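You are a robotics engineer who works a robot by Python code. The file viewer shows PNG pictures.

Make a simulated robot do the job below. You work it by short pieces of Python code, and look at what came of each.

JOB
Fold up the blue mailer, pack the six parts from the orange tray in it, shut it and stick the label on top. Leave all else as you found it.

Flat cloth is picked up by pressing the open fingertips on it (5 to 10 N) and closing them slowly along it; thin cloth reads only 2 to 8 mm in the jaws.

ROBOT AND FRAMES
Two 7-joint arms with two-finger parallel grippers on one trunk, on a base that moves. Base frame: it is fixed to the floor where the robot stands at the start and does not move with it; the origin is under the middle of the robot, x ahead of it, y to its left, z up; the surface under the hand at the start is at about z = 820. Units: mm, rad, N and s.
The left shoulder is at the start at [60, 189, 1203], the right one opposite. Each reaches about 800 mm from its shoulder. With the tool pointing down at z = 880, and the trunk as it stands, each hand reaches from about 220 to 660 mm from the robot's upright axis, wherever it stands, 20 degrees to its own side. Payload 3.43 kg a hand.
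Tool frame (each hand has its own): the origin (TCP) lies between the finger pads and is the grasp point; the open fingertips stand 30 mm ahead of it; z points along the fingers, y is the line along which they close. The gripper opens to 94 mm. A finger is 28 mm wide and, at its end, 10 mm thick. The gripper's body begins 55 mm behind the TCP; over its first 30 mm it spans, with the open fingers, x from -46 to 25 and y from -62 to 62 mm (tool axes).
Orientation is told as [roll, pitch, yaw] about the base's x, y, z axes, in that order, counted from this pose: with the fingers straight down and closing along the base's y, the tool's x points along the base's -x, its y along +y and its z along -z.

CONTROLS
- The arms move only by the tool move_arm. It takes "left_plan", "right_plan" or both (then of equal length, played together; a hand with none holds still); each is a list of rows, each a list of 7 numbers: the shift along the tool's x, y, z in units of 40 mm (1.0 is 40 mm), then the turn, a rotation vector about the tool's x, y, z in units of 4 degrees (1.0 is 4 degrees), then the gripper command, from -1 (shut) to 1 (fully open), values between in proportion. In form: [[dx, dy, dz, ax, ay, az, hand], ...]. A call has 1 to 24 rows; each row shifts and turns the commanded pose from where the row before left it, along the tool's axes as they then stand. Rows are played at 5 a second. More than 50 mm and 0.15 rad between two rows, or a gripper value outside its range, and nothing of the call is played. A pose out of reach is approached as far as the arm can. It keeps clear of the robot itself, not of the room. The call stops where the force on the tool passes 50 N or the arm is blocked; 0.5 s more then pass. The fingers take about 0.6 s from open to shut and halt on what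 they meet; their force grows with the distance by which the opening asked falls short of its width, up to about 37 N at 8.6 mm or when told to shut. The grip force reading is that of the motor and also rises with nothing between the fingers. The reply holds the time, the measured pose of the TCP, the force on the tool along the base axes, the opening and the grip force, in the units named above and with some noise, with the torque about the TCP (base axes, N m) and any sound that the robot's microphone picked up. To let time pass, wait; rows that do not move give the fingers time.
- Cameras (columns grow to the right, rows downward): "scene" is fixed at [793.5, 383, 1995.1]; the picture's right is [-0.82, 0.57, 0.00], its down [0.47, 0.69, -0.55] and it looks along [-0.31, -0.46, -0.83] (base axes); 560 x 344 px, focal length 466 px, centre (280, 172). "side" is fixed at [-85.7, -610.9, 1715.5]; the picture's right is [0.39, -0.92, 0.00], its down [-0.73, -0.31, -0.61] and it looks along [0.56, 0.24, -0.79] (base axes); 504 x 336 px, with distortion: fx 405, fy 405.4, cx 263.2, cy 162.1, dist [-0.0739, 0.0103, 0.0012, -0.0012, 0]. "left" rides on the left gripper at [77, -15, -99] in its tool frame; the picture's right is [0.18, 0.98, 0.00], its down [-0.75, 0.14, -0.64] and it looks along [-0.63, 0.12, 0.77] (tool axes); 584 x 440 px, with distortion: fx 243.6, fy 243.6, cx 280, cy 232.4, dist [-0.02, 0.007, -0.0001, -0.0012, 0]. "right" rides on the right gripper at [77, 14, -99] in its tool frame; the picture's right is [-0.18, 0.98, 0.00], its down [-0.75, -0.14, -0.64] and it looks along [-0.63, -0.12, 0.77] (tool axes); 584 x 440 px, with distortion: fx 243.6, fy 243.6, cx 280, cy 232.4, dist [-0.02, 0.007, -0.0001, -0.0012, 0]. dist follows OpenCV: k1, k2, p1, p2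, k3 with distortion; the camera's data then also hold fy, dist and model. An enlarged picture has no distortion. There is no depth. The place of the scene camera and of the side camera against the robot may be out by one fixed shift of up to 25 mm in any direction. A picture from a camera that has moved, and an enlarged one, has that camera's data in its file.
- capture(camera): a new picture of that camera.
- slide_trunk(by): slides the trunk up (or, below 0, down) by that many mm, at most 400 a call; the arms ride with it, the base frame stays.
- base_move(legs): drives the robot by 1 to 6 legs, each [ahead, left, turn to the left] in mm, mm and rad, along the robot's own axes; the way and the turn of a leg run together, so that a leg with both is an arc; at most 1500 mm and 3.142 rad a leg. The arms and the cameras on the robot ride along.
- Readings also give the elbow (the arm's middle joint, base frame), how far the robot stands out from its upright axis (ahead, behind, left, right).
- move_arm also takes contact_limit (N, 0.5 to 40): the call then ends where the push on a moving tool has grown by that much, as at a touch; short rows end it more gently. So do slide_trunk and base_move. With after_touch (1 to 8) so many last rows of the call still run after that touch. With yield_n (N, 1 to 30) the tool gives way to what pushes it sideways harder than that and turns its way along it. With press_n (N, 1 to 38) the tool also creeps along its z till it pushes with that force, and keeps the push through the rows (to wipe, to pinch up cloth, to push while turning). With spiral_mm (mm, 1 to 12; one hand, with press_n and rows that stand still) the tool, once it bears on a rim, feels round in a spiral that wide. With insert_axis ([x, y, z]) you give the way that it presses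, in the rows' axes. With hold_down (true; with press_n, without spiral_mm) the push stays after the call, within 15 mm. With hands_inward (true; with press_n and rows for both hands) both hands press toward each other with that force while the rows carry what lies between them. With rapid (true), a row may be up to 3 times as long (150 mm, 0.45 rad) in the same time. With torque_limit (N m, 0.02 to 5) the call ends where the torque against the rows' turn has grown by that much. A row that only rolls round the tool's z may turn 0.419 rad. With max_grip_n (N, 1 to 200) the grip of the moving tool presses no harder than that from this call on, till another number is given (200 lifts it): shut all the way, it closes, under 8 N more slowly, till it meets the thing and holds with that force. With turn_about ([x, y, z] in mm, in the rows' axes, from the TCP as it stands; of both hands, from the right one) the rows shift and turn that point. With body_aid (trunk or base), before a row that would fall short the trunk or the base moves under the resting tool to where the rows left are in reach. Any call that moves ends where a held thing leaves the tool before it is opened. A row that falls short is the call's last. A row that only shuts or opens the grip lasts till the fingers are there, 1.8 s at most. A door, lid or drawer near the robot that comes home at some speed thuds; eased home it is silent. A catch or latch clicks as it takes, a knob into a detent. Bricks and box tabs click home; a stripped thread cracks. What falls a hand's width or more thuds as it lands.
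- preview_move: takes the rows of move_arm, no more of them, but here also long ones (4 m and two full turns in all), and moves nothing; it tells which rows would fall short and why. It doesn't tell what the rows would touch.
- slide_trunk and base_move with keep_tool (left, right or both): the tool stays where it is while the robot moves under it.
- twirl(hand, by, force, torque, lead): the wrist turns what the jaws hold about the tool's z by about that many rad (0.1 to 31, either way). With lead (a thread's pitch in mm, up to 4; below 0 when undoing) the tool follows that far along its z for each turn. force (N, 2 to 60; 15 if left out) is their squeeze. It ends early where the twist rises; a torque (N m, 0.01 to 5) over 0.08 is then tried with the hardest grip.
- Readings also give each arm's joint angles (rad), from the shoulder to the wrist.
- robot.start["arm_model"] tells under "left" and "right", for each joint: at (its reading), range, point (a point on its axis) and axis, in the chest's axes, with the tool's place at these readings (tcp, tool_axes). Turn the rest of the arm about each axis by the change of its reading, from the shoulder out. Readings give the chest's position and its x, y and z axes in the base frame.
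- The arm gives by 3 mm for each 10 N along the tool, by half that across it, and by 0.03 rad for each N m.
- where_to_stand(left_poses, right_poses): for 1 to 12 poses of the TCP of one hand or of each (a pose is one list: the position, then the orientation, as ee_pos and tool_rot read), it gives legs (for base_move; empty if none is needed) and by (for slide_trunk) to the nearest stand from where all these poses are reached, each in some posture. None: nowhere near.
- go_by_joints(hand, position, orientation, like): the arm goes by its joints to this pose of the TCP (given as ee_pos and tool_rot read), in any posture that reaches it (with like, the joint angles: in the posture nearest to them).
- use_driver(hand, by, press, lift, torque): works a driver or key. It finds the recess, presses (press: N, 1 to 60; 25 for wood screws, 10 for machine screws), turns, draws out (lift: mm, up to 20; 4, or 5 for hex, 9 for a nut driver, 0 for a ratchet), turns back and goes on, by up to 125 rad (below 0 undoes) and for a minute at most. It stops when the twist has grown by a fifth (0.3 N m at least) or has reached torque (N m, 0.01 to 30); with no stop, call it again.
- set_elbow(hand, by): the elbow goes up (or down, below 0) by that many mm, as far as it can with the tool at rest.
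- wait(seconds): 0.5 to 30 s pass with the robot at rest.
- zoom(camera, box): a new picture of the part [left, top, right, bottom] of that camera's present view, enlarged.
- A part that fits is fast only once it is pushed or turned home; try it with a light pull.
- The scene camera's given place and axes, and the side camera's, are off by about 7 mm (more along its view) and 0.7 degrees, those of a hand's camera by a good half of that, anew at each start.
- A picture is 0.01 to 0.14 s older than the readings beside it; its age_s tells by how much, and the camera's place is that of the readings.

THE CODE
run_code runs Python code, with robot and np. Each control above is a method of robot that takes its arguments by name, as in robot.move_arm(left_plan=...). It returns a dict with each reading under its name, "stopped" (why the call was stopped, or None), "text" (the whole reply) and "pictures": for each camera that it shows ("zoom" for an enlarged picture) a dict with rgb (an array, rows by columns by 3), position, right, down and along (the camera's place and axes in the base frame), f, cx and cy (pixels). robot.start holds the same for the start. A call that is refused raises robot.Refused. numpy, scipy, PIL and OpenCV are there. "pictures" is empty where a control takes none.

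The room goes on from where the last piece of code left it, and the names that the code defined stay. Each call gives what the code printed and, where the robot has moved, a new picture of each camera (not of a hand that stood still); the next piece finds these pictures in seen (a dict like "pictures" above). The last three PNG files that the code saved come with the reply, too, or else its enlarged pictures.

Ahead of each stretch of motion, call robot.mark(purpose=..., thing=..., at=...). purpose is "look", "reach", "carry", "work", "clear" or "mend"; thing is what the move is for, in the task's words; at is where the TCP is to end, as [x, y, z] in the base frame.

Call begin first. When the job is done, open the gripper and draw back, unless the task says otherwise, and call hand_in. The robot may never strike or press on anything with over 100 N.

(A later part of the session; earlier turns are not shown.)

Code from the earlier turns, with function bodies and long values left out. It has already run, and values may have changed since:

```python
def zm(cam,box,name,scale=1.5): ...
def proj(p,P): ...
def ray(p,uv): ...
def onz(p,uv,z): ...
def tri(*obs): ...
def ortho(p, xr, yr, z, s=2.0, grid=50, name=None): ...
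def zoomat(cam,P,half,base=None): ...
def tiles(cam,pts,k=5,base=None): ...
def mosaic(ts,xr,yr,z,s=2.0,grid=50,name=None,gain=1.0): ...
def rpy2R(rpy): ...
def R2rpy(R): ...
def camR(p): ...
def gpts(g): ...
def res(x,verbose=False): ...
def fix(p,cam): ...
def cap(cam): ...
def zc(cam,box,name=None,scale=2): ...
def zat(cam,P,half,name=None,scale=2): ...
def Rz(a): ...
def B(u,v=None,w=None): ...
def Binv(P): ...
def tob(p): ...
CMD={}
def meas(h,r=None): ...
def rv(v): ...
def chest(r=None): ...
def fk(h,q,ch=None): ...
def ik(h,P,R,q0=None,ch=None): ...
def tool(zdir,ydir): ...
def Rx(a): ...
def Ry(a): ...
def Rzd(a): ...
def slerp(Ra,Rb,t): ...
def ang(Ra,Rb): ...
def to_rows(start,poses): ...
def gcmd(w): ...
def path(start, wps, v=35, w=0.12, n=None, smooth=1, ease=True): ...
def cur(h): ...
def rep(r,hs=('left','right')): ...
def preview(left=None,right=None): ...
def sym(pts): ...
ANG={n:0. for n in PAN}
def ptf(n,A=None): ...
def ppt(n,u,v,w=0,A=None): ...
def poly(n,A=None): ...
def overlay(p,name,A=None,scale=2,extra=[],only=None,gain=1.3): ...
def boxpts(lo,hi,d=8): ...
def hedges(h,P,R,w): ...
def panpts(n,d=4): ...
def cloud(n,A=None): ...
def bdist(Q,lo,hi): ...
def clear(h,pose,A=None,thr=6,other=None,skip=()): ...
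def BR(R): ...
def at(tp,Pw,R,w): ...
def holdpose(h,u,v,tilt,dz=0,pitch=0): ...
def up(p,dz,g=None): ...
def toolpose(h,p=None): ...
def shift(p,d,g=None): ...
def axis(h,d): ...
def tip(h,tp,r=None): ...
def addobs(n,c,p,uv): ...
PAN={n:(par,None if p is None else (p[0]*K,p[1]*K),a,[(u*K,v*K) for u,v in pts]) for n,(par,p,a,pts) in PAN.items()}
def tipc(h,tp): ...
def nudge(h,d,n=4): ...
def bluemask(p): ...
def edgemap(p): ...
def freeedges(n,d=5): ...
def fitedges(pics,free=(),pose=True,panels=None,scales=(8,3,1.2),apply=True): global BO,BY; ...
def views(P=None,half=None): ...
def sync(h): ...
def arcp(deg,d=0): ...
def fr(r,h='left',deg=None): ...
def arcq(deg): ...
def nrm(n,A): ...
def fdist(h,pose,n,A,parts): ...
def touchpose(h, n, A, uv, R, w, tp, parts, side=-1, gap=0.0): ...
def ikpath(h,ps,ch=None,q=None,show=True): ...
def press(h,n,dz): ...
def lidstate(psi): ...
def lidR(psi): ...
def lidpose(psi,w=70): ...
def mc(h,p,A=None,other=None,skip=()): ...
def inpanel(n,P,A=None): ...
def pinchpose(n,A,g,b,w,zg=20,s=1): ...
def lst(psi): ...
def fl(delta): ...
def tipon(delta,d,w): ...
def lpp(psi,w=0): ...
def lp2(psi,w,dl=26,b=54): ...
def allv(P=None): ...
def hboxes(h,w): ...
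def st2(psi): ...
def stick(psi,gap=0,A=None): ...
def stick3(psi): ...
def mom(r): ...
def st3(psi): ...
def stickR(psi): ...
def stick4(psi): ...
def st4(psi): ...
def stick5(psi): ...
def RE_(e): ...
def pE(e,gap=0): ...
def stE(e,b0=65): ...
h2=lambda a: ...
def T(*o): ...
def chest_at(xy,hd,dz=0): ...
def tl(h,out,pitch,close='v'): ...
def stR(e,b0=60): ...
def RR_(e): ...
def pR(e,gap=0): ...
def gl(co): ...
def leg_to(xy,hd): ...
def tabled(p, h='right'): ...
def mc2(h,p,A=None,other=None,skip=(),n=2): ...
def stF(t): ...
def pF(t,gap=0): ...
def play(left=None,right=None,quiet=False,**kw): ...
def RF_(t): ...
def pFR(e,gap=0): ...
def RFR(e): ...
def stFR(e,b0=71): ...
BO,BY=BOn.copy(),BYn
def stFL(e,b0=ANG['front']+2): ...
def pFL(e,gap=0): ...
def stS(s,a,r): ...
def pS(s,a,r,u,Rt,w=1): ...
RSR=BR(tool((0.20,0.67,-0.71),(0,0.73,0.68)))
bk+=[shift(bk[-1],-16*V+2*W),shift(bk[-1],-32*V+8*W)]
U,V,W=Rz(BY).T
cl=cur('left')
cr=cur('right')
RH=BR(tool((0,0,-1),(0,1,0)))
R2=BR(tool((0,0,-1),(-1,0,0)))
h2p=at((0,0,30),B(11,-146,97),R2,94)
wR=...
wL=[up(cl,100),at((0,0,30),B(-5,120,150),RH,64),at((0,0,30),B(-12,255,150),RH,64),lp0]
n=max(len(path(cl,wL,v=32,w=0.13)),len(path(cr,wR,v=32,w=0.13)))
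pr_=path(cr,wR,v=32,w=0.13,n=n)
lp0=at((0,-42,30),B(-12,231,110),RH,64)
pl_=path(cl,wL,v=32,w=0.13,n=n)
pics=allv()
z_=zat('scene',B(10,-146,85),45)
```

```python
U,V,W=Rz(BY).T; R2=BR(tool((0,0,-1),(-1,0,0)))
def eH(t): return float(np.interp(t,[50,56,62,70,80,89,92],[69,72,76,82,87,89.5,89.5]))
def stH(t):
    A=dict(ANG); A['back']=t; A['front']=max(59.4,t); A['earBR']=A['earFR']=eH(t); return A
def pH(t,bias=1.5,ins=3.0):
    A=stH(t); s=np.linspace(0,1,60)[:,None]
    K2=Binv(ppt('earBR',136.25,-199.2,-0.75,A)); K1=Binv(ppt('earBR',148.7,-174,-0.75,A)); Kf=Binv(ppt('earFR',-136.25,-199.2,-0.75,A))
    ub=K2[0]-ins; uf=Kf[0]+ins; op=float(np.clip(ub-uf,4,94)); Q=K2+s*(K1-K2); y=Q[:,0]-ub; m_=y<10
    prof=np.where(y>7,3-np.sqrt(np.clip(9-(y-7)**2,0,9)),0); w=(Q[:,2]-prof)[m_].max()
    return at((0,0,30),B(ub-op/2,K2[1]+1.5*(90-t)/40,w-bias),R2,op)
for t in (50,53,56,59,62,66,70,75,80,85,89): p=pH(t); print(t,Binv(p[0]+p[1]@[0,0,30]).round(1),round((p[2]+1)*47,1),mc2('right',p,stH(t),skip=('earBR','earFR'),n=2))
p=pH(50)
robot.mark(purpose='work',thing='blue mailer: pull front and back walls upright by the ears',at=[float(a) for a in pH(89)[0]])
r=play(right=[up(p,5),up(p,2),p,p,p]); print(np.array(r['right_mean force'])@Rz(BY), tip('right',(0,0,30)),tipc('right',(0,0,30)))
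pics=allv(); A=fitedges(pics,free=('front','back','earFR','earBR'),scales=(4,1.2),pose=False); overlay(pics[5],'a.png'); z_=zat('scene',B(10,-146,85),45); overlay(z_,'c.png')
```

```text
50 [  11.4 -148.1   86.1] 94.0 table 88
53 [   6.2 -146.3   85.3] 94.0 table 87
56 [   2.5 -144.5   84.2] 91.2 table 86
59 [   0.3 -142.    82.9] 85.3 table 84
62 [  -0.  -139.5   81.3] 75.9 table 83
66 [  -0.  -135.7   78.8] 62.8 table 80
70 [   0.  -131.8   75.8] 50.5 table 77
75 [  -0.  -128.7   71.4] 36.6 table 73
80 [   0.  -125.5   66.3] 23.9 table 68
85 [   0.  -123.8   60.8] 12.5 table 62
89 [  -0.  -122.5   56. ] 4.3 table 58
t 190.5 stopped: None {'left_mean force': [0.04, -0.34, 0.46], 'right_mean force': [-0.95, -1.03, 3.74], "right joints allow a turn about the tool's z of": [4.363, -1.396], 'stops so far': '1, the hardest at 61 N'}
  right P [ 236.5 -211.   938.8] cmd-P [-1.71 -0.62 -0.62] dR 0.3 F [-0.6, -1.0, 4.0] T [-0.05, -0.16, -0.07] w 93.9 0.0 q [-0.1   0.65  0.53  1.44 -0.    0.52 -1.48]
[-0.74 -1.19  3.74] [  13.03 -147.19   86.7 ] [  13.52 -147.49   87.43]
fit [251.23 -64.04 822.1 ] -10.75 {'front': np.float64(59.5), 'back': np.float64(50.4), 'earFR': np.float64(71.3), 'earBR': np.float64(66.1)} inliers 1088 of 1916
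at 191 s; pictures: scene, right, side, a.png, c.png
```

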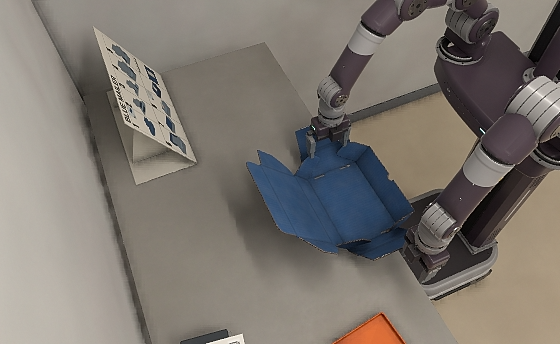

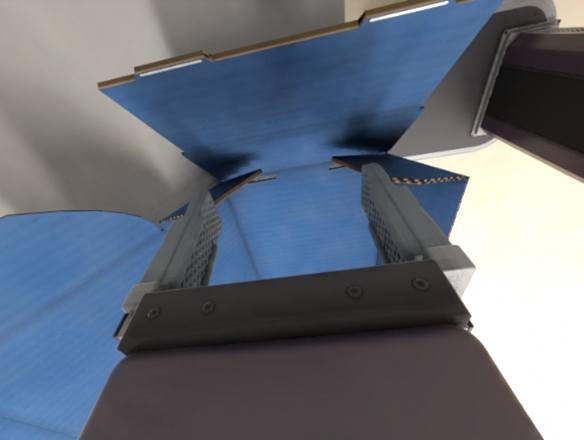

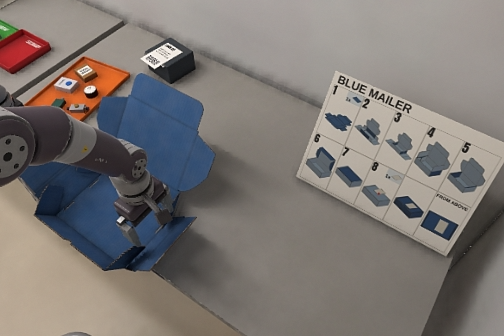

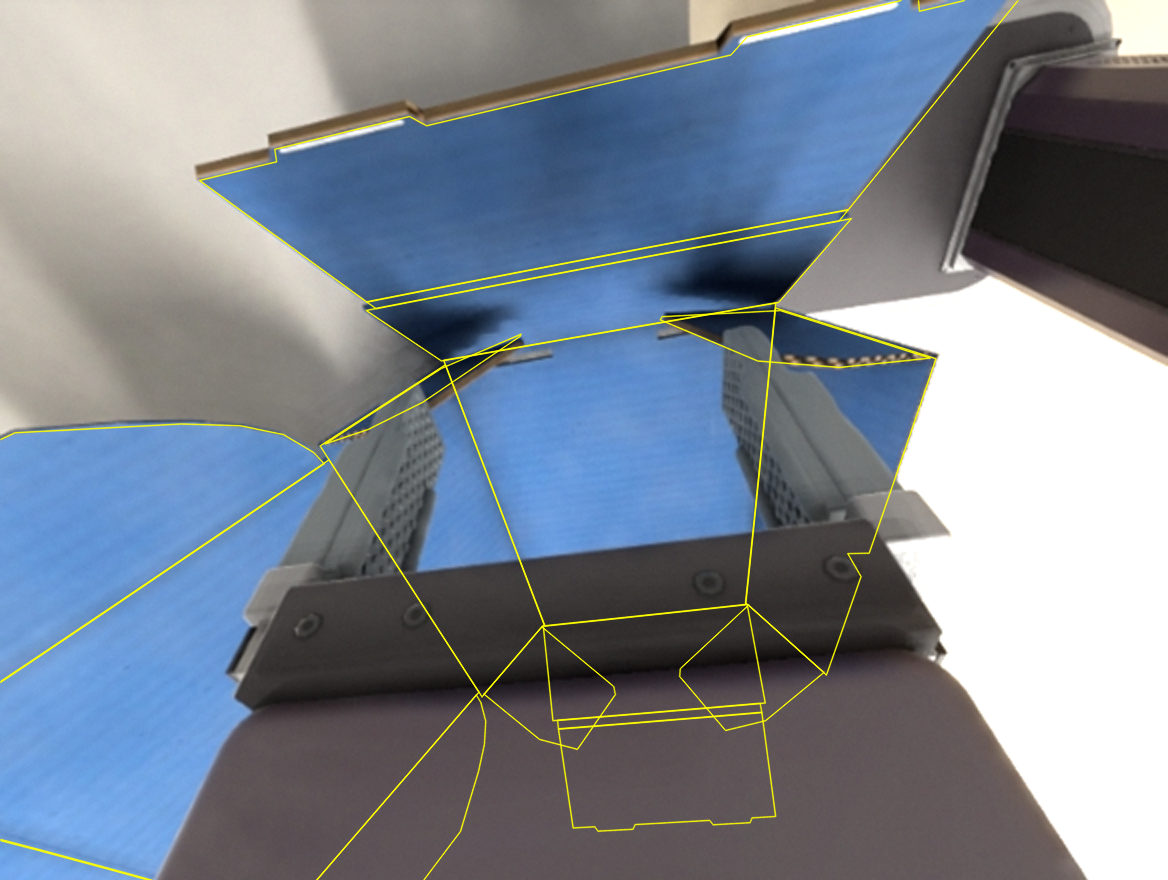

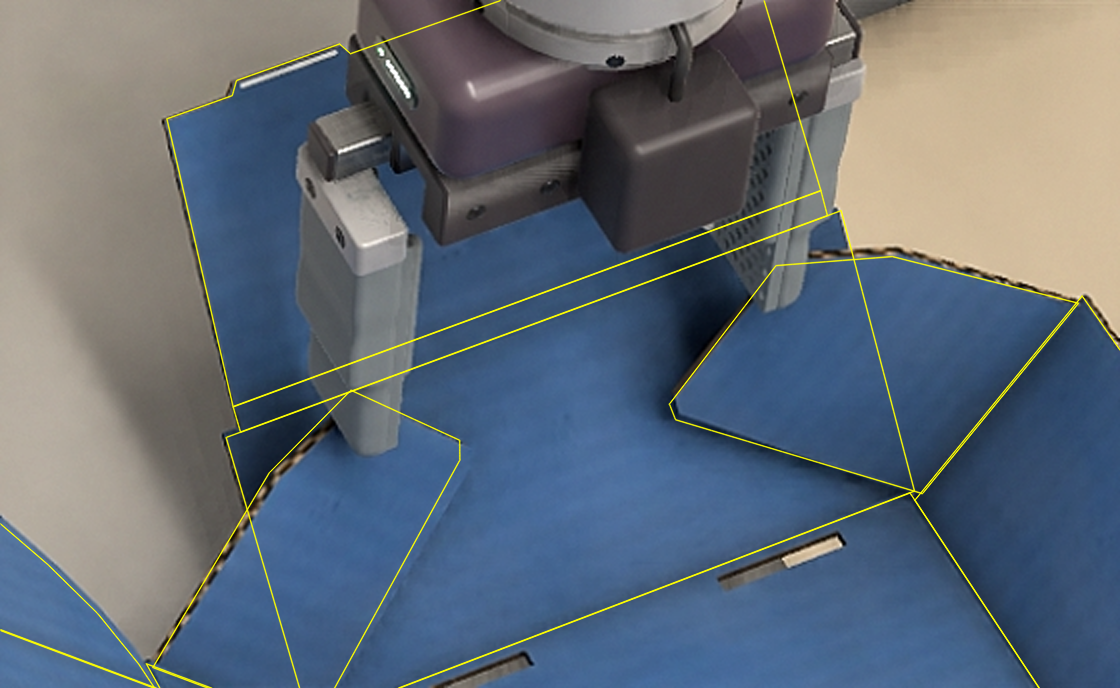

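```python
ANG.update(earBR=69)
pp=[pH(t) for t in (52,54,56,58,60,62)]
r=play(right=pp+[pp[-1]]*2); print(np.array(r['right_mean force'])@Rz(BY),np.array(r['right_ft_torque'])@Rz(BY), tip('right',(0,0,30)))
ANG.update(stH(62))
pics=allv(); A=fitedges(pics,free=('front','back','earFR','earBR','outL'),scales=(5,2.5,1.2)); overlay(pics[5],'a.png'); z_=zat('scene',B(10,-146,85),45); overlay(z_,'c.png')
```

```text
t 192.2 stopped: None {'left_mean force': [-0.08, 0.13, -0.39], 'right_mean force': [-1.92, -1.71, 7.71], "right joints allow a turn about the tool's z of": [4.363, -1.396], 'stops so far': '1, the hardest at 61 N'}
  right P [ 225.1 -200.4  935.9] cmd-P [ 0.11 -0.69 -2.51] dR 0.4 F [-2.2, -0.9, 8.5] T [-0.16, -0.13, -0.05] w 75.4 0.1 q [-0.12  0.63  0.55  1.48 -0.01  0.48 -1.45]
[-1.57 -2.04  7.71] [-0.13 -0.16 -0.05] [  -0.08 -138.96   83.8 ]
fit [250.53 -63.69 822.1 ] -11.17 {'front': np.float64(60.5), 'back': np.float64(58.6), 'earFR': np.float64(72.7), 'earBR': np.float64(71.1), 'outL': np.float64(51.5)} inliers 1120 of 1907
at 192 s; pictures: scene, right, side, a.png, c.png
```

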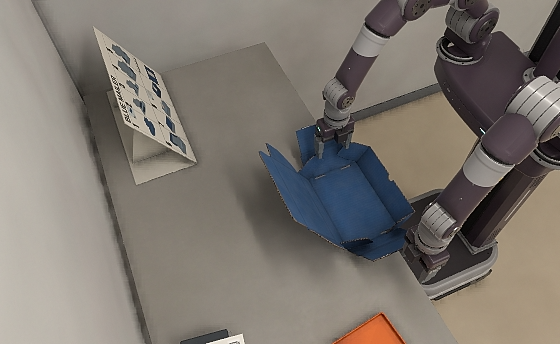

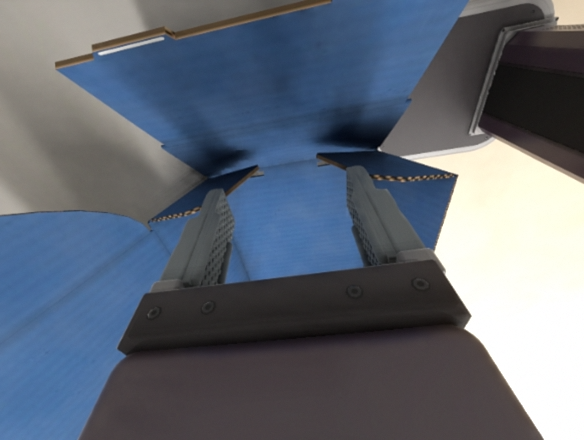

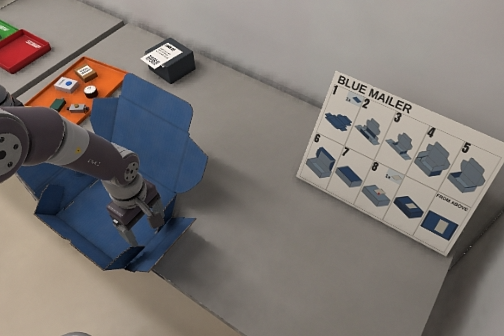

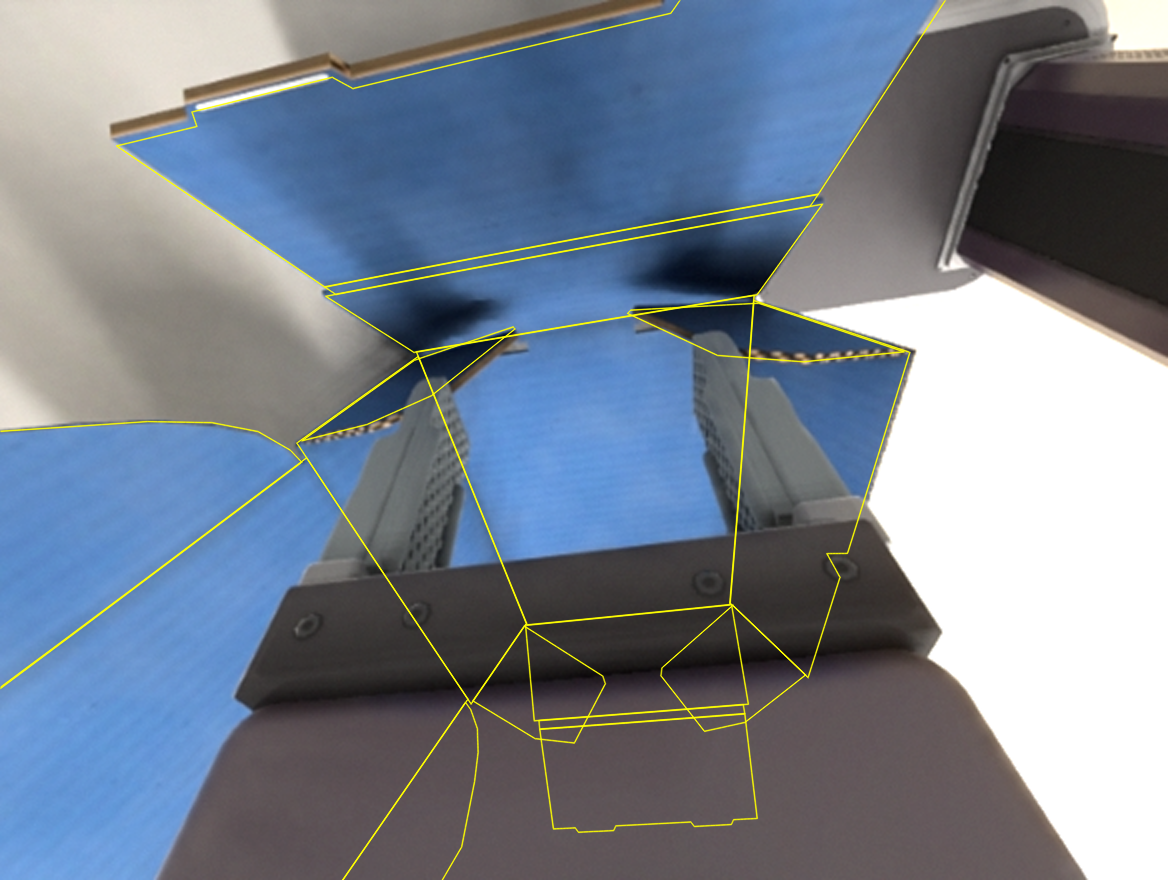

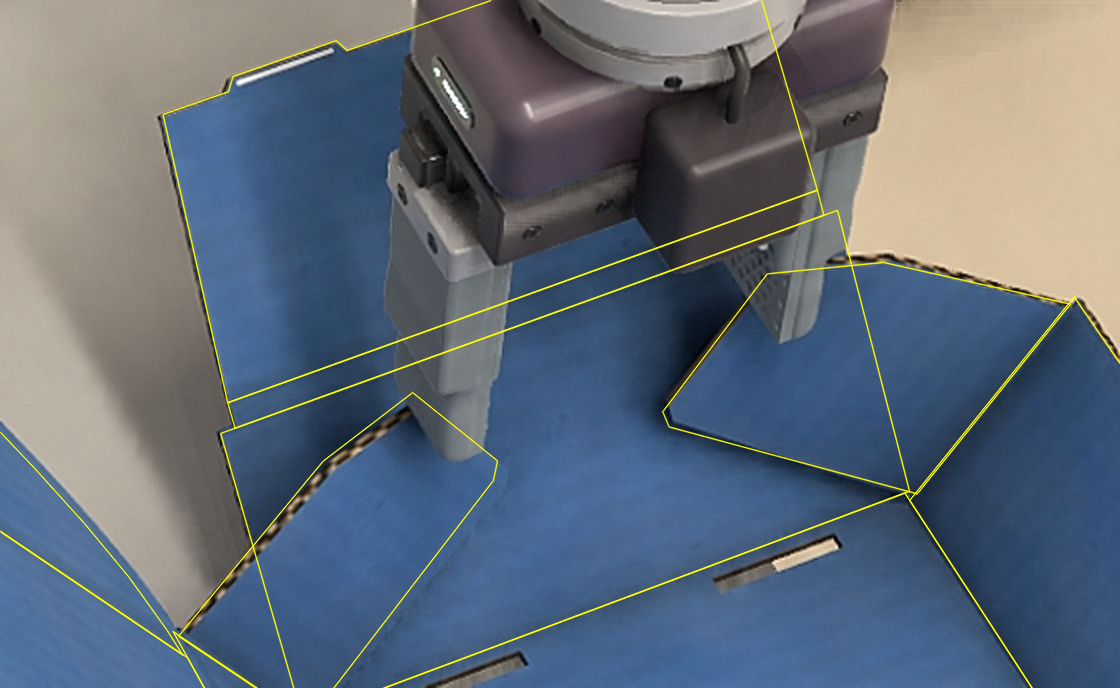

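```python
U,V,W=Rz(BY).T; R2=BR(tool((0,0,-1),(-1,0,0)))
def eH(t): return float(np.interp(t,[50,60,64,70,80,89,92],[69,73,76,81,87,89.5,89.5]))
def stH(t):
    A=dict(ANG); A['back']=t; A['front']=max(60,t); A['earBR']=A['earFR']=eH(t); return A
def pH(t,bias=2.0,ins=-1.5):
    A=stH(t); s=np.linspace(0,1,60)[:,None]
    K2=Binv(ppt('earBR',136.25,-199.2,-0.75,A)); K1=Binv(ppt('earBR',148.7,-174,-0.75,A)); Kf=Binv(ppt('earFR',-136.25,-199.2,-0.75,A))
    ub=K2[0]-ins; uf=Kf[0]+ins; op=float(np.clip(ub-uf,4,94)); Q=K2+s*(K1-K2); y=Q[:,0]-ub; m_=(y<10)&(y>0)
    prof=np.where(y>7,3-np.sqrt(np.clip(9-(y-7)**2,0,9)),0); w=(Q[:,2]-prof)[m_].max()
    return at((0,0,30),B(ub-op/2,K2[1]+1.0*(90-t)/40,w-bias),R2,op)
for t in (60,62,64,66,68,70,75,80,85,89): p=pH(t); print(t,Binv(p[0]+p[1]@[0,0,30]).round(1),round((p[2]+1)*47,1))
c=cur('right'); p=pH(60)
r=play(right=[up(c,4.5),up(p,5),up(p,5),up(p,2),p,p,p]); print(np.array(r['right_mean force'])@Rz(BY),np.array(r['right_ft_torque'])@Rz(BY), tip('right',(0,0,30)))
pp=[pH(t) for t in (61.5,63,64.5,66,67.5,69,70.5)]
r=play(right=pp+[pp[-1]]*2); print(np.array(r['right_mean force'])@Rz(BY),np.array(r['right_ft_torque'])@Rz(BY), tip('right',(0,0,30)))
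ANG.update(stH(70))
pics=allv(); A=fitedges(pics,free=('front','back','earFR','earBR','outL'),scales=(5,2.5,1.2)); overlay(pics[5],'a.png'); z_=zat('scene',B(10,-146,85),45); overlay(z_,'c.png')
for n_,sg in (('earBR',1),('earFR',-1)): print(n_,Binv(ppt(n_,sg*136.25,-199.2,-0.75)))
```

```text
60 [   0.  -143.7   81.5] 92.6
62 [   0.  -141.8   80.5] 85.8
64 [   0.  -139.9   79.5] 79.1
66 [  -0.  -137.8   78.4] 72.5
68 [  -0.  -135.6   77.2] 66.1
70 [   0.  -133.4   75.8] 59.9
75 [  -0.  -129.5   71.8] 45.8
80 [  -0.  -125.6   67.1] 32.9
85 [  -0.  -123.9   62. ] 21.5
89 [   0.  -122.5   57.6] 13.3
t 193.8 stopped: None {'left_mean force': [0.4, 0.51, 0.41], 'right_mean force': [-0.74, -2.67, 7.97], "right joints allow a turn about the tool's z of": [4.363, -1.396], 'stops so far': '1, the hardest at 61 N'}
  right P [ 223.5 -204.7  935.9] cmd-P [-0.81  0.04 -2.27] dR 0.3 F [0.4, -2.5, 7.7] T [-0.16, -0.05, -0.05] w 92.0 0.0 q [-0.11  0.62  0.56  1.48 -0.01  0.48 -1.46]
[-0.21 -2.76  7.97] [-0.15 -0.08 -0.05] [   0.78 -143.7    83.8 ]
t 195.7 stopped: None {'left_mean force': [0.02, -0.01, 0.29], 'right_mean force': [-1.06, -3.63, 12.77], "right joints allow a turn about the tool's z of": [4.363, -1.571], 'stops so far': '1, the hardest at 61 N'}
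  right P [ 226.3 -194.5  931.6] cmd-P [-1.55  0.29 -4.08] dR 0.2 F [-0.7, -3.9, 12.7] T [-0.21, 0.0, 0.02] w 57.6 0.1 q [-0.14  0.64  0.56  1.47 -0.    0.47 -1.44]
[-0.34 -3.77 12.77] [-0.21 -0.04  0.02] [   1.67 -132.97   79.5 ]
fit [252.63 -59.04 822.1 ] -11.56 {'front': np.float64(67.1), 'back': np.float64(70.5), 'earFR': np.float64(73.4), 'earBR': np.float64(75.0), 'outL': np.float64(51.1)} inliers 768 of 1954
earBR [  29.33 -141.86   75.74]
earFR [ -34.58 -143.96   78.52]
at 196 s; pictures: scene, right, side, a.png, c.png
```

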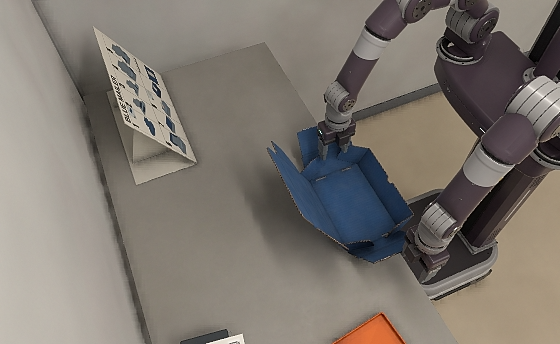

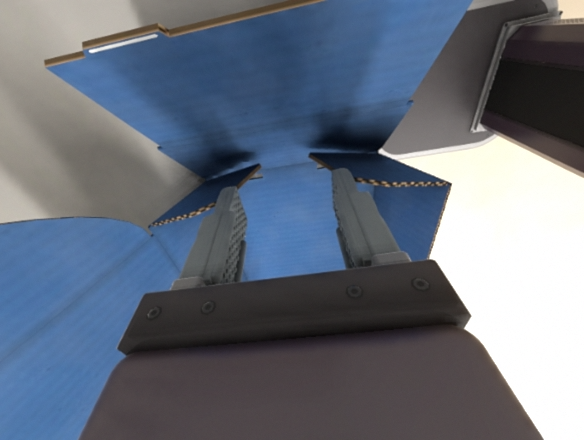

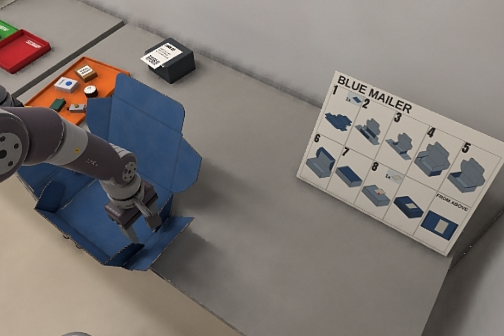

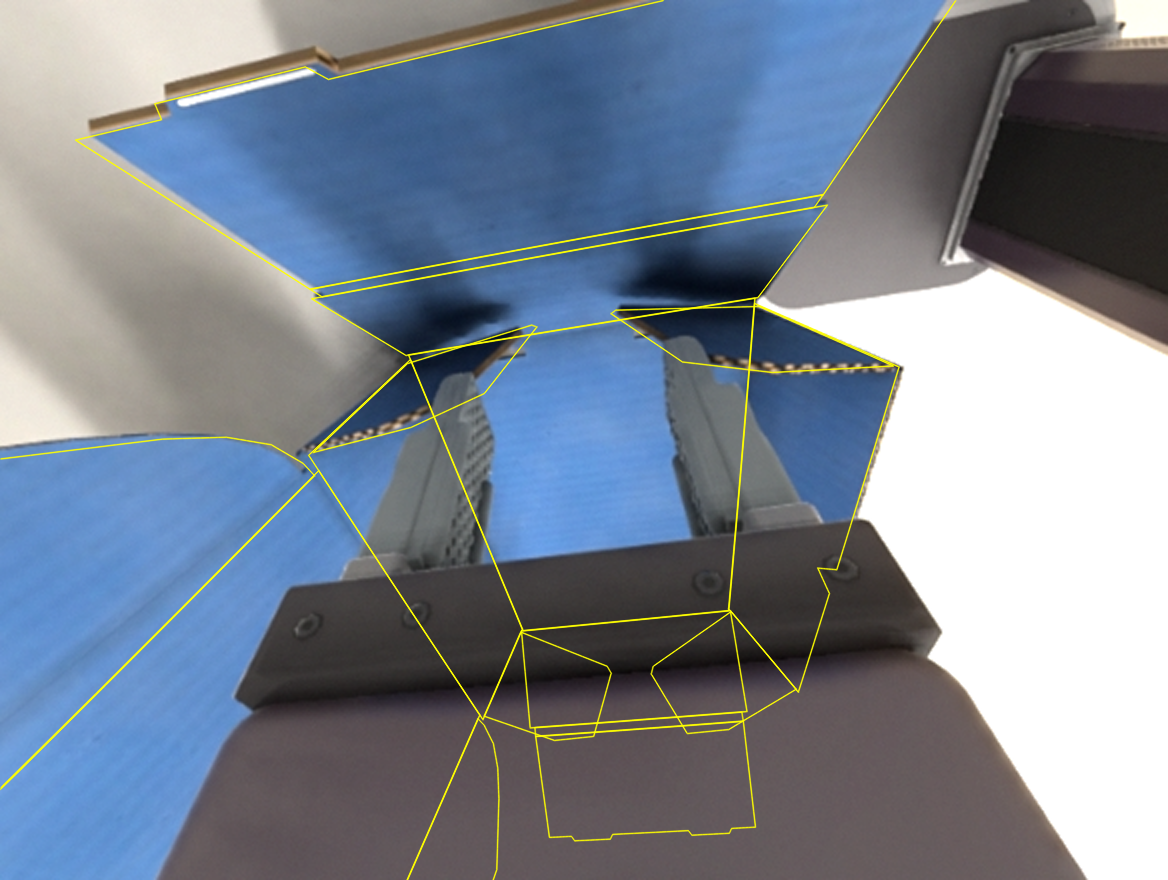

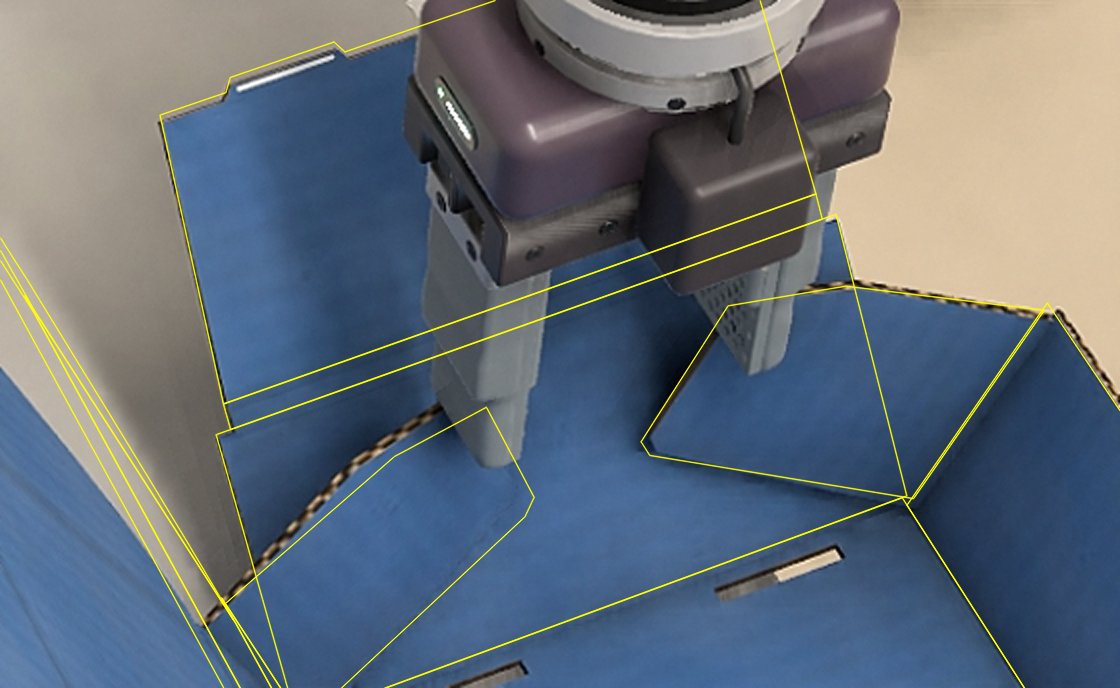

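```python
def ptf(n,A=None):
    A=ANG if A is None else A; par,p,a,_=PAN[n]
    if par is None:
        ro=A.get('roll',0); Rr=rv(np.array([np.radians(ro),0,0])); p=np.array([0,-125. if ro>=0 else 125.,-1.6]); t=p-Rr@p
        pi_=A.get('pitch',0); Rp=rv(np.array([0,np.radians(pi_),0])); p=np.array([81. if pi_>=0 else -45.,0,-1.6])
        return Rp@Rr,Rp@t+p-Rp@p
    R,t=ptf(par,A); p=np.array([*p,-0.75]); Ri=rv(np.array([*a,0.])*np.radians(A.get(n,0))); return R@Ri,t+R@(p-Ri@p)
ANG.update(roll=2,pitch=0,back=66,front=66); BO=np.array([251.,-62.,822.1]); BY=np.radians(-11.2)
A=fitedges(pics,free=('roll','front','back','earFR','earBR','outL','outR'),scales=(8,4,2,1.2)); overlay(pics[5],'a.png'); overlay(z_,'c.png'); overlay(pics[4],'b.png')
for n_,sg in (('earBR',1),('earFR',-1)): print(n_,Binv(ppt(n_,sg*136.25,-199.2,-0.75)))
print(tip('right',(0,0,30)))
```

```text
fit [252.95 -56.38 822.1 ] -11.59 {'roll': np.float64(0.0), 'front': np.float64(67.3), 'back': np.float64(63.1), 'earFR': np.float64(69.8), 'earBR': np.float64(69.6), 'outL': np.float64(52.1), 'outR': np.float64(46.1)} inliers 1070 of 1923
earBR [  41.65 -148.78   80.86]
earFR [ -35.66 -148.49   77.75]
[   1.73 -140.59   79.5 ]
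at 196 s; pictures: a.png, c.png, b.png
```

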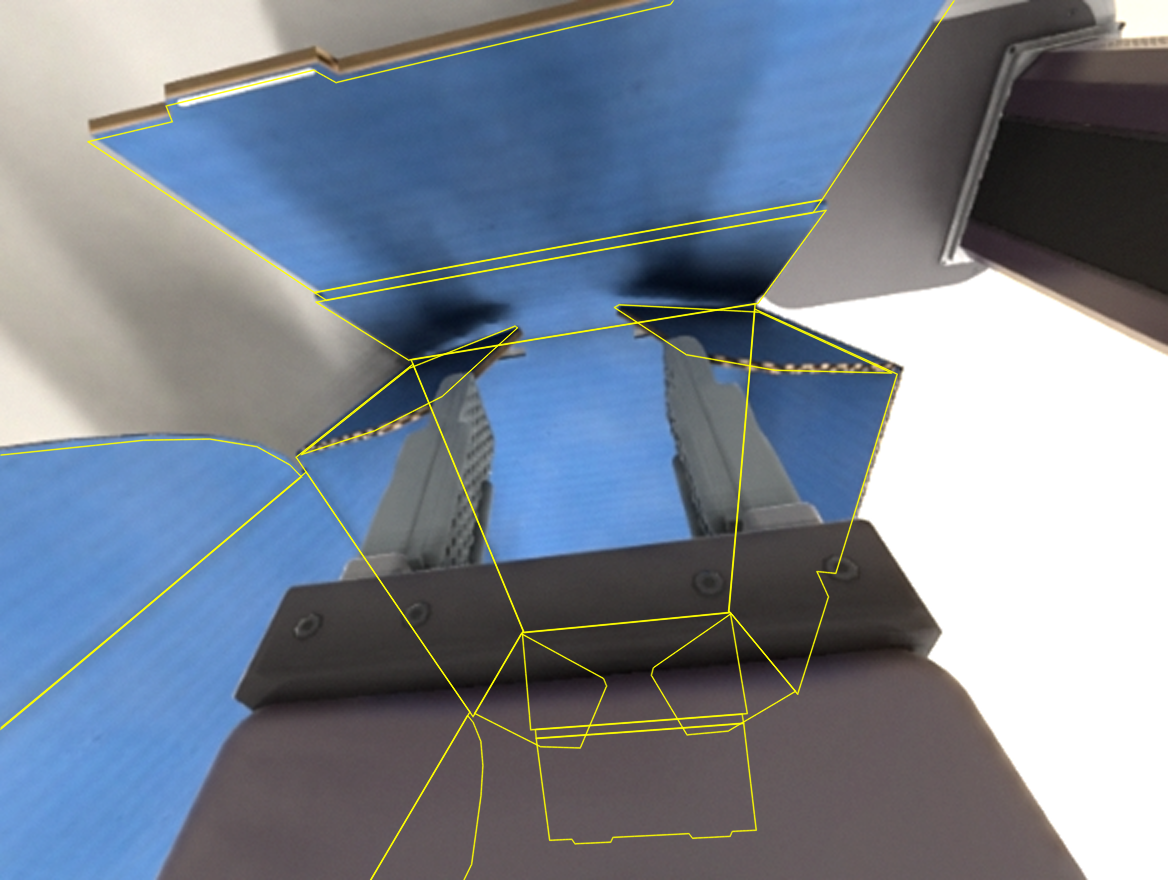

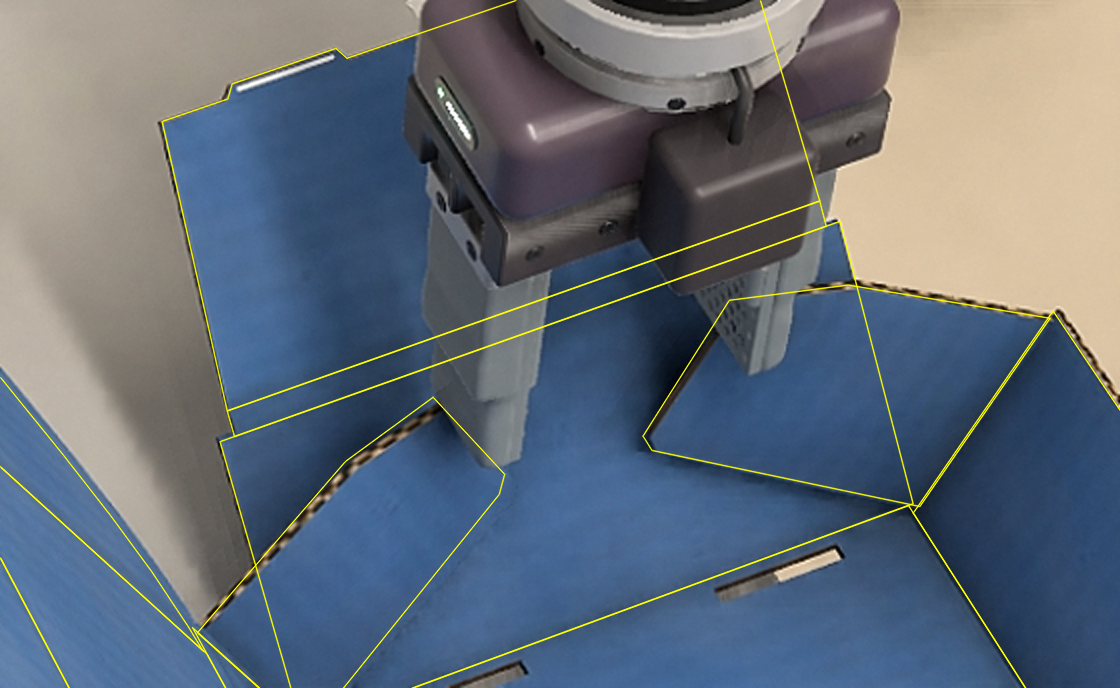

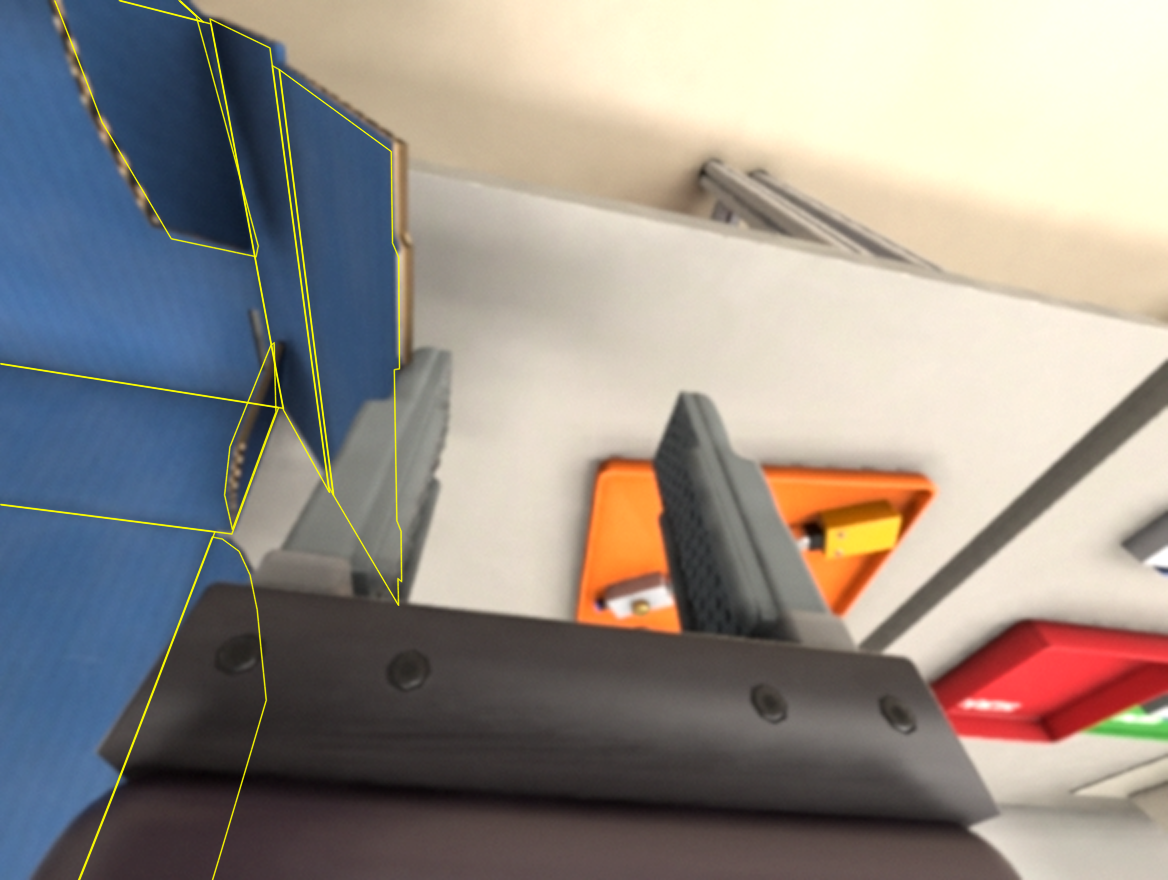

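```python
U,V,W=Rz(BY).T; ANG.update(roll=0,front=65.5); RH=BR(tool((0,0,-1),(0,1,0)))
def stL(a,b):
    A=dict(ANG); A.update(outL=a,spineL=b,inL=b); 
    for e in ('earFL','earBL'): A[e]=max(A[e],min(a,90))
    return A
def pL1(a,b=3):
    E=Binv(ppt('inL',-12,275.9,-1.6,stL(a,b)))
    return at((0,-42,30),B(-12,E[1]+0.3,E[2]-14),RH,64)
ph1=[pL1(a) for a in (54,60,66,72,78,83,87)]
for a,p in zip((54,60,66,72,78,83,87),ph1): print(a,Binv(p[0]+p[1]@[0,-42,30]).round(0),mc2('left',p,stL(a,3),n=3))
pp=path(cur('left'),ph1,v=13,smooth=0)
robot.mark(purpose='work',thing='blue mailer: left side wall upright',at=[float(a) for a in ph1[-1][0]])
r=play(left=pp+[pp[-1]]*2); print(np.array(r['left_mean force'])@Rz(BY),np.array(r['right_mean force'])@Rz(BY))
ANG.update(stL(87,3))
pics=allv(); A=fitedges(pics,free=('front','back','earFR','earBR','outL','inL'),scales=(6,3,1.2)); overlay(pics[5],'a.png'); overlay(pics[4],'b.png'); overlay(pics[0],'c.png')
for n_,sg in (('earBR',1),('earFR',-1)): print(n_,Binv(ppt(n_,sg*136.25,-199.2,-0.75)))
print(tip('right',(0,0,30)))
```

```text
54 [-12. 208. 111.] f-/inL 1 F-/inL 9 table 113
60 [-12. 194. 119.] f-/inL 1 F-/inL 9 table 121
66 [-12. 180. 126.] f-/inL 1 F-/inL 9 table 127
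72 [-12. 165. 131.] f-/inL 1 F-/inL 9 table 132
78 [-12. 150. 134.] f-/inL 1 F-/inL 9 table 136
83 [-12. 137. 136.] f-/inL 1 F-/inL 9 table 137
87 [-12. 126. 136.] f-/inL 1 F-/inL 9 table 138
t 198.0 stopped: None {'left_mean force': [0.03, 0.06, 0.25], 'right_mean force': [-0.94, -3.87, 12.24], "left joints allow a turn about the tool's z of": [2.967, -2.967], 'stops so far': '1, the hardest at 61 N'}
  left P [273.3 113.  988.9] cmd-P [ 1.67 -2.33 -0.61] dR 0.3 F [-0.9, 0.3, -0.9] T [0.03, -0.02, -0.04] w 63.3 0.1 q [-0.03  0.76 -0.04  1.96 -0.01  0.47  0.04]
[0.02 0.06 0.25] [-0.14 -3.98 12.24]
fit [253.39 -57.43 822.1 ] -11.67 {'front': np.float64(66.4), 'back': np.float64(63.3), 'earFR': np.float64(70.1), 'earBR': np.float64(70.2), 'outL': np.float64(84.6), 'inL': np.float64(8.0)} inliers 961 of 1935
earBR [  41.08 -148.01   80.83]
earFR [ -36.7  -148.13   78.47]
[   1.24 -139.97   79.3 ]
at 198 s; pictures: scene, left, side, a.png, b.png, c.png
```

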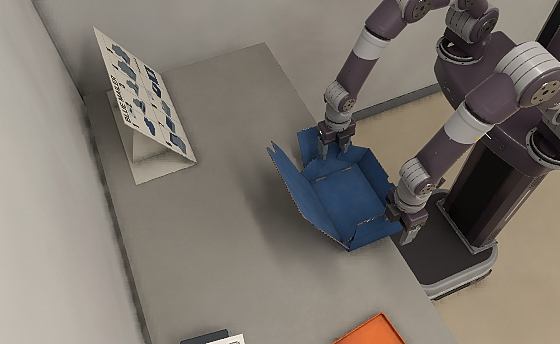

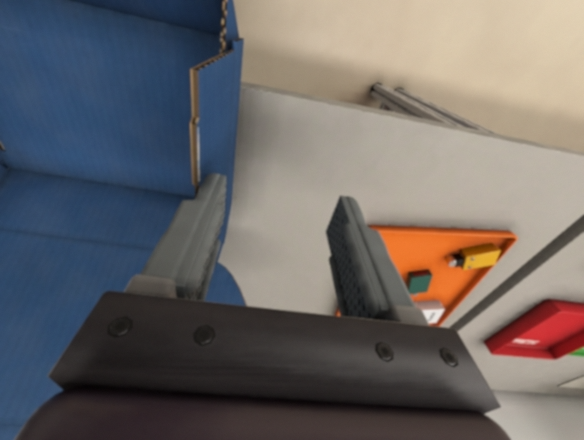

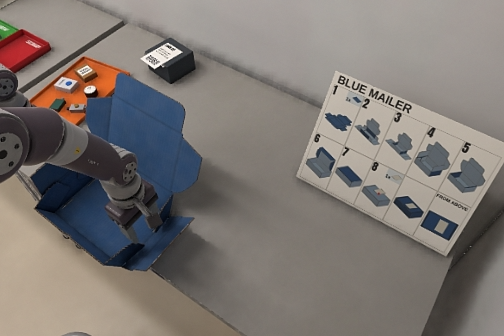

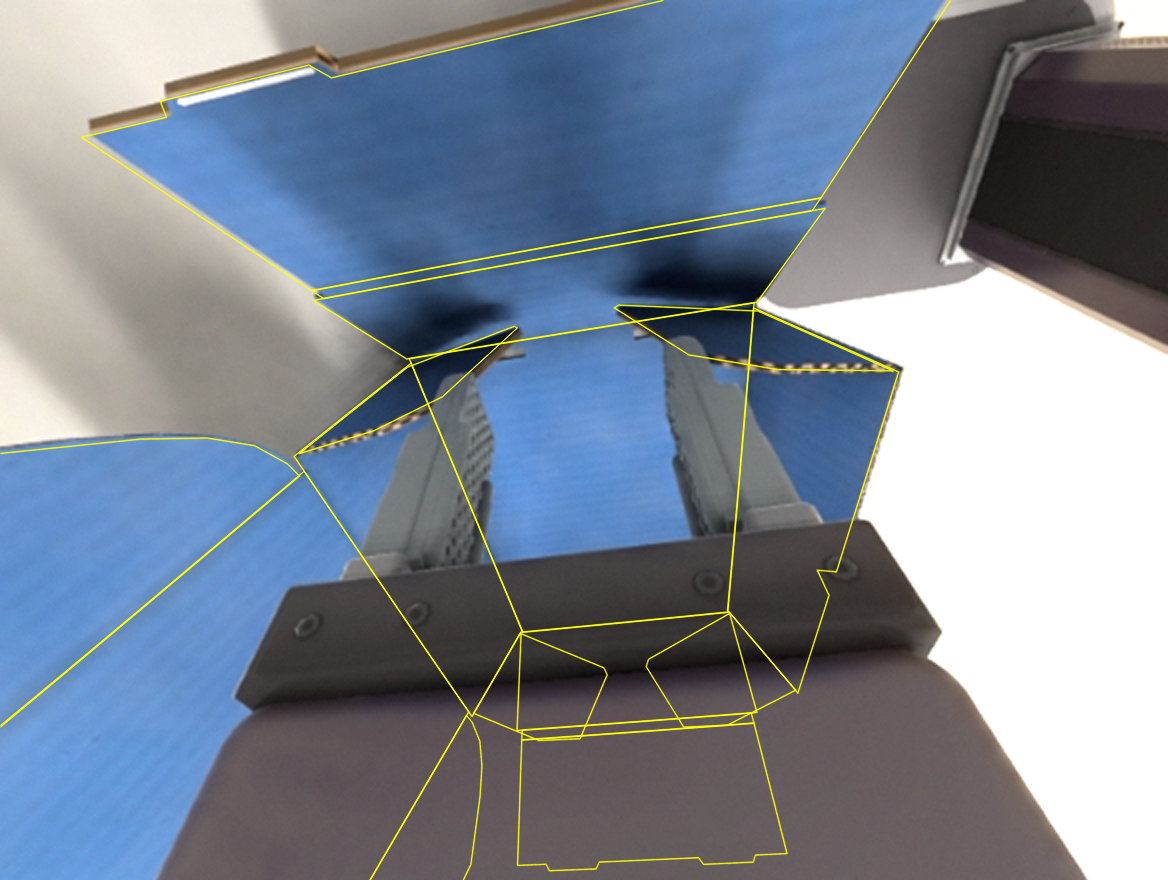

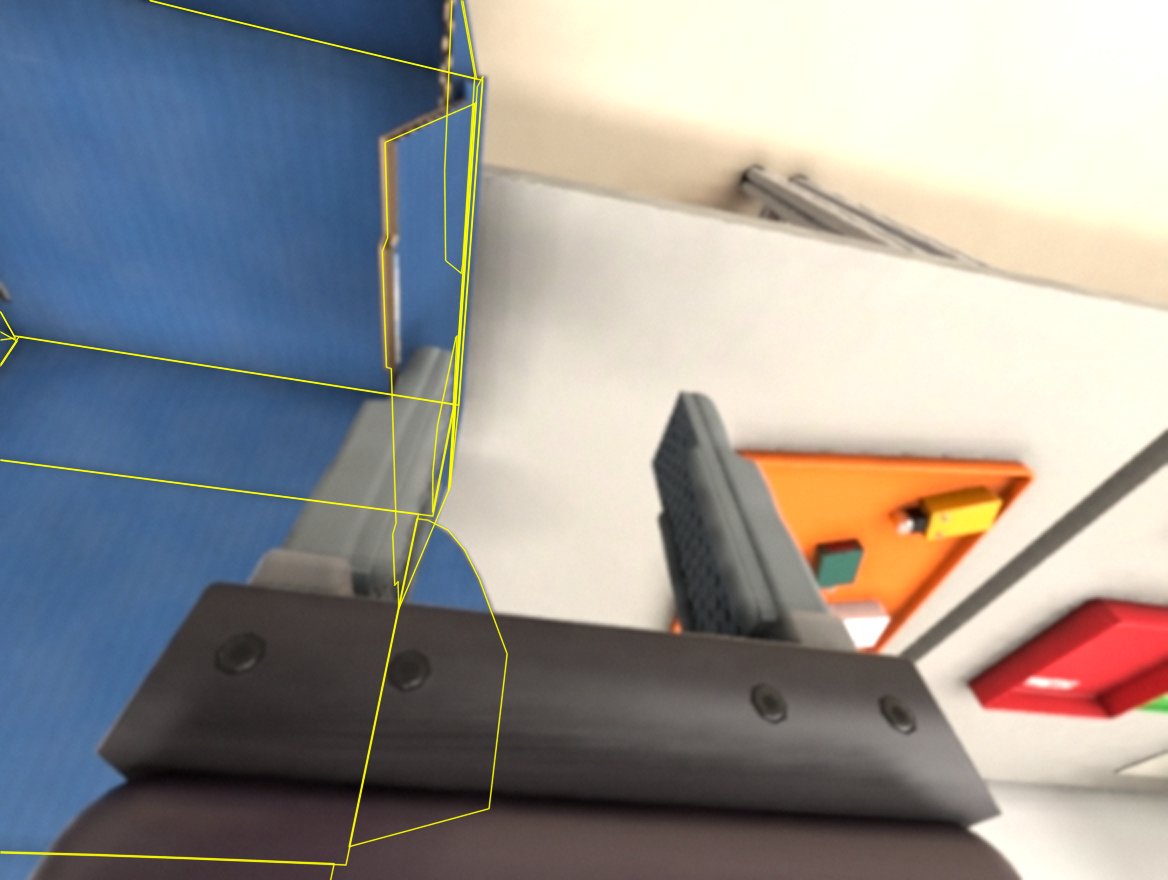

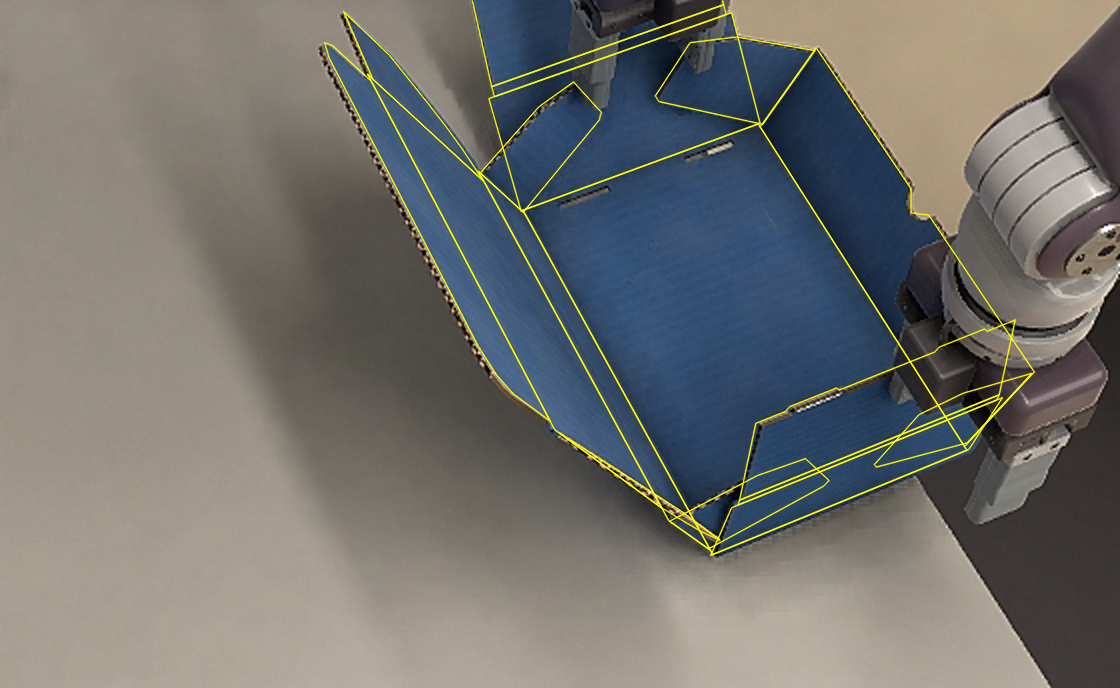

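```python
U,V,W=Rz(BY).T
def K2(t,e):
    A=dict(ANG); A.update(back=t,earBR=e); return Binv(ppt('earBR',136.25,-199.2,-0.75,A))
c0=cur('right'); op0=(c0[2]+1)*47; k0=K2(64.5,70); print(k0,op0)
def pK(t,e,dz=2.0):
    k=K2(t,e); d=k-k0; return (c0[0]+d[1]*V+(d[2]+dz)*W+0.8*U,c0[1],gcmd(max(1,op0+2*d[0])))
sqH=[(65.5,72),(67,74.5),(69,77),(71,79.5),(73,82),(75,84),(77,85.5)]
pp=[pK(*a) for a in sqH]
robot.mark(purpose='work',thing='blue mailer: pull front and back walls upright by the ears',at=[float(a) for a in pK(85,89)[0]])
r=play(right=pp+[pp[-1]]*2); print(np.array(r['right_mean force'])@Rz(BY),np.array(r['right_ft_torque'])@Rz(BY), tip('right',(0,0,30)))
ANG.update(back=76,front=77,earBR=85,earFR=85)
pics=allv(); A=fitedges(pics,free=('front','back','earFR','earBR','outL','outR'),scales=(6,3,1.2)); overlay(pics[5],'a.png'); z_=zat('scene',B(10,-146,85),45); overlay(z_,'c.png')
for n_,sg in (('earBR',1),('earFR',-1)): print(n_,Binv(ppt(n_,sg*136.25,-199.2,-0.75)))
print(tip('right',(0,0,30)))
```

```text
[  39.47 -148.29   79.92] 58.42413687361039
t 199.9 stopped: None {'left_mean force': [-0.31, 0.77, -0.07], 'right_mean force': [0.14, 0.19, -0.1], "right joints allow a turn about the tool's z of": [4.363, -1.571], 'stops so far': '1, the hardest at 61 N'}
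  right P [ 230.  -174.6  919.6] cmd-P [-0.34  0.2  -0.1 ] dR 0.2 F [0.2, -0.3, -0.6] T [0.0, 0.0, -0.02] w 16.5 0.1 q [-0.19  0.68  0.56  1.45 -0.    0.46 -1.39]
[ 0.1   0.21 -0.1 ] [ 0.    0.   -0.02] [   0.72 -119.48   67.5 ]
fit [249.49 -80.69 822.1 ] -11.36 {'front': np.float64(76.7), 'back': np.float64(78.0), 'earFR': np.float64(111.9), 'earBR': np.float64(98.2), 'outL': np.float64(74.8), 'outR': np.float64(51.4)} inliers 423 of 1954
earBR [  18.07 -110.74   68.72]
earFR [-24.31 -92.92  69.02]
[ -0.67 -95.91  67.5 ]
at 200 s; pictures: scene, right, side, a.png, c.png
```

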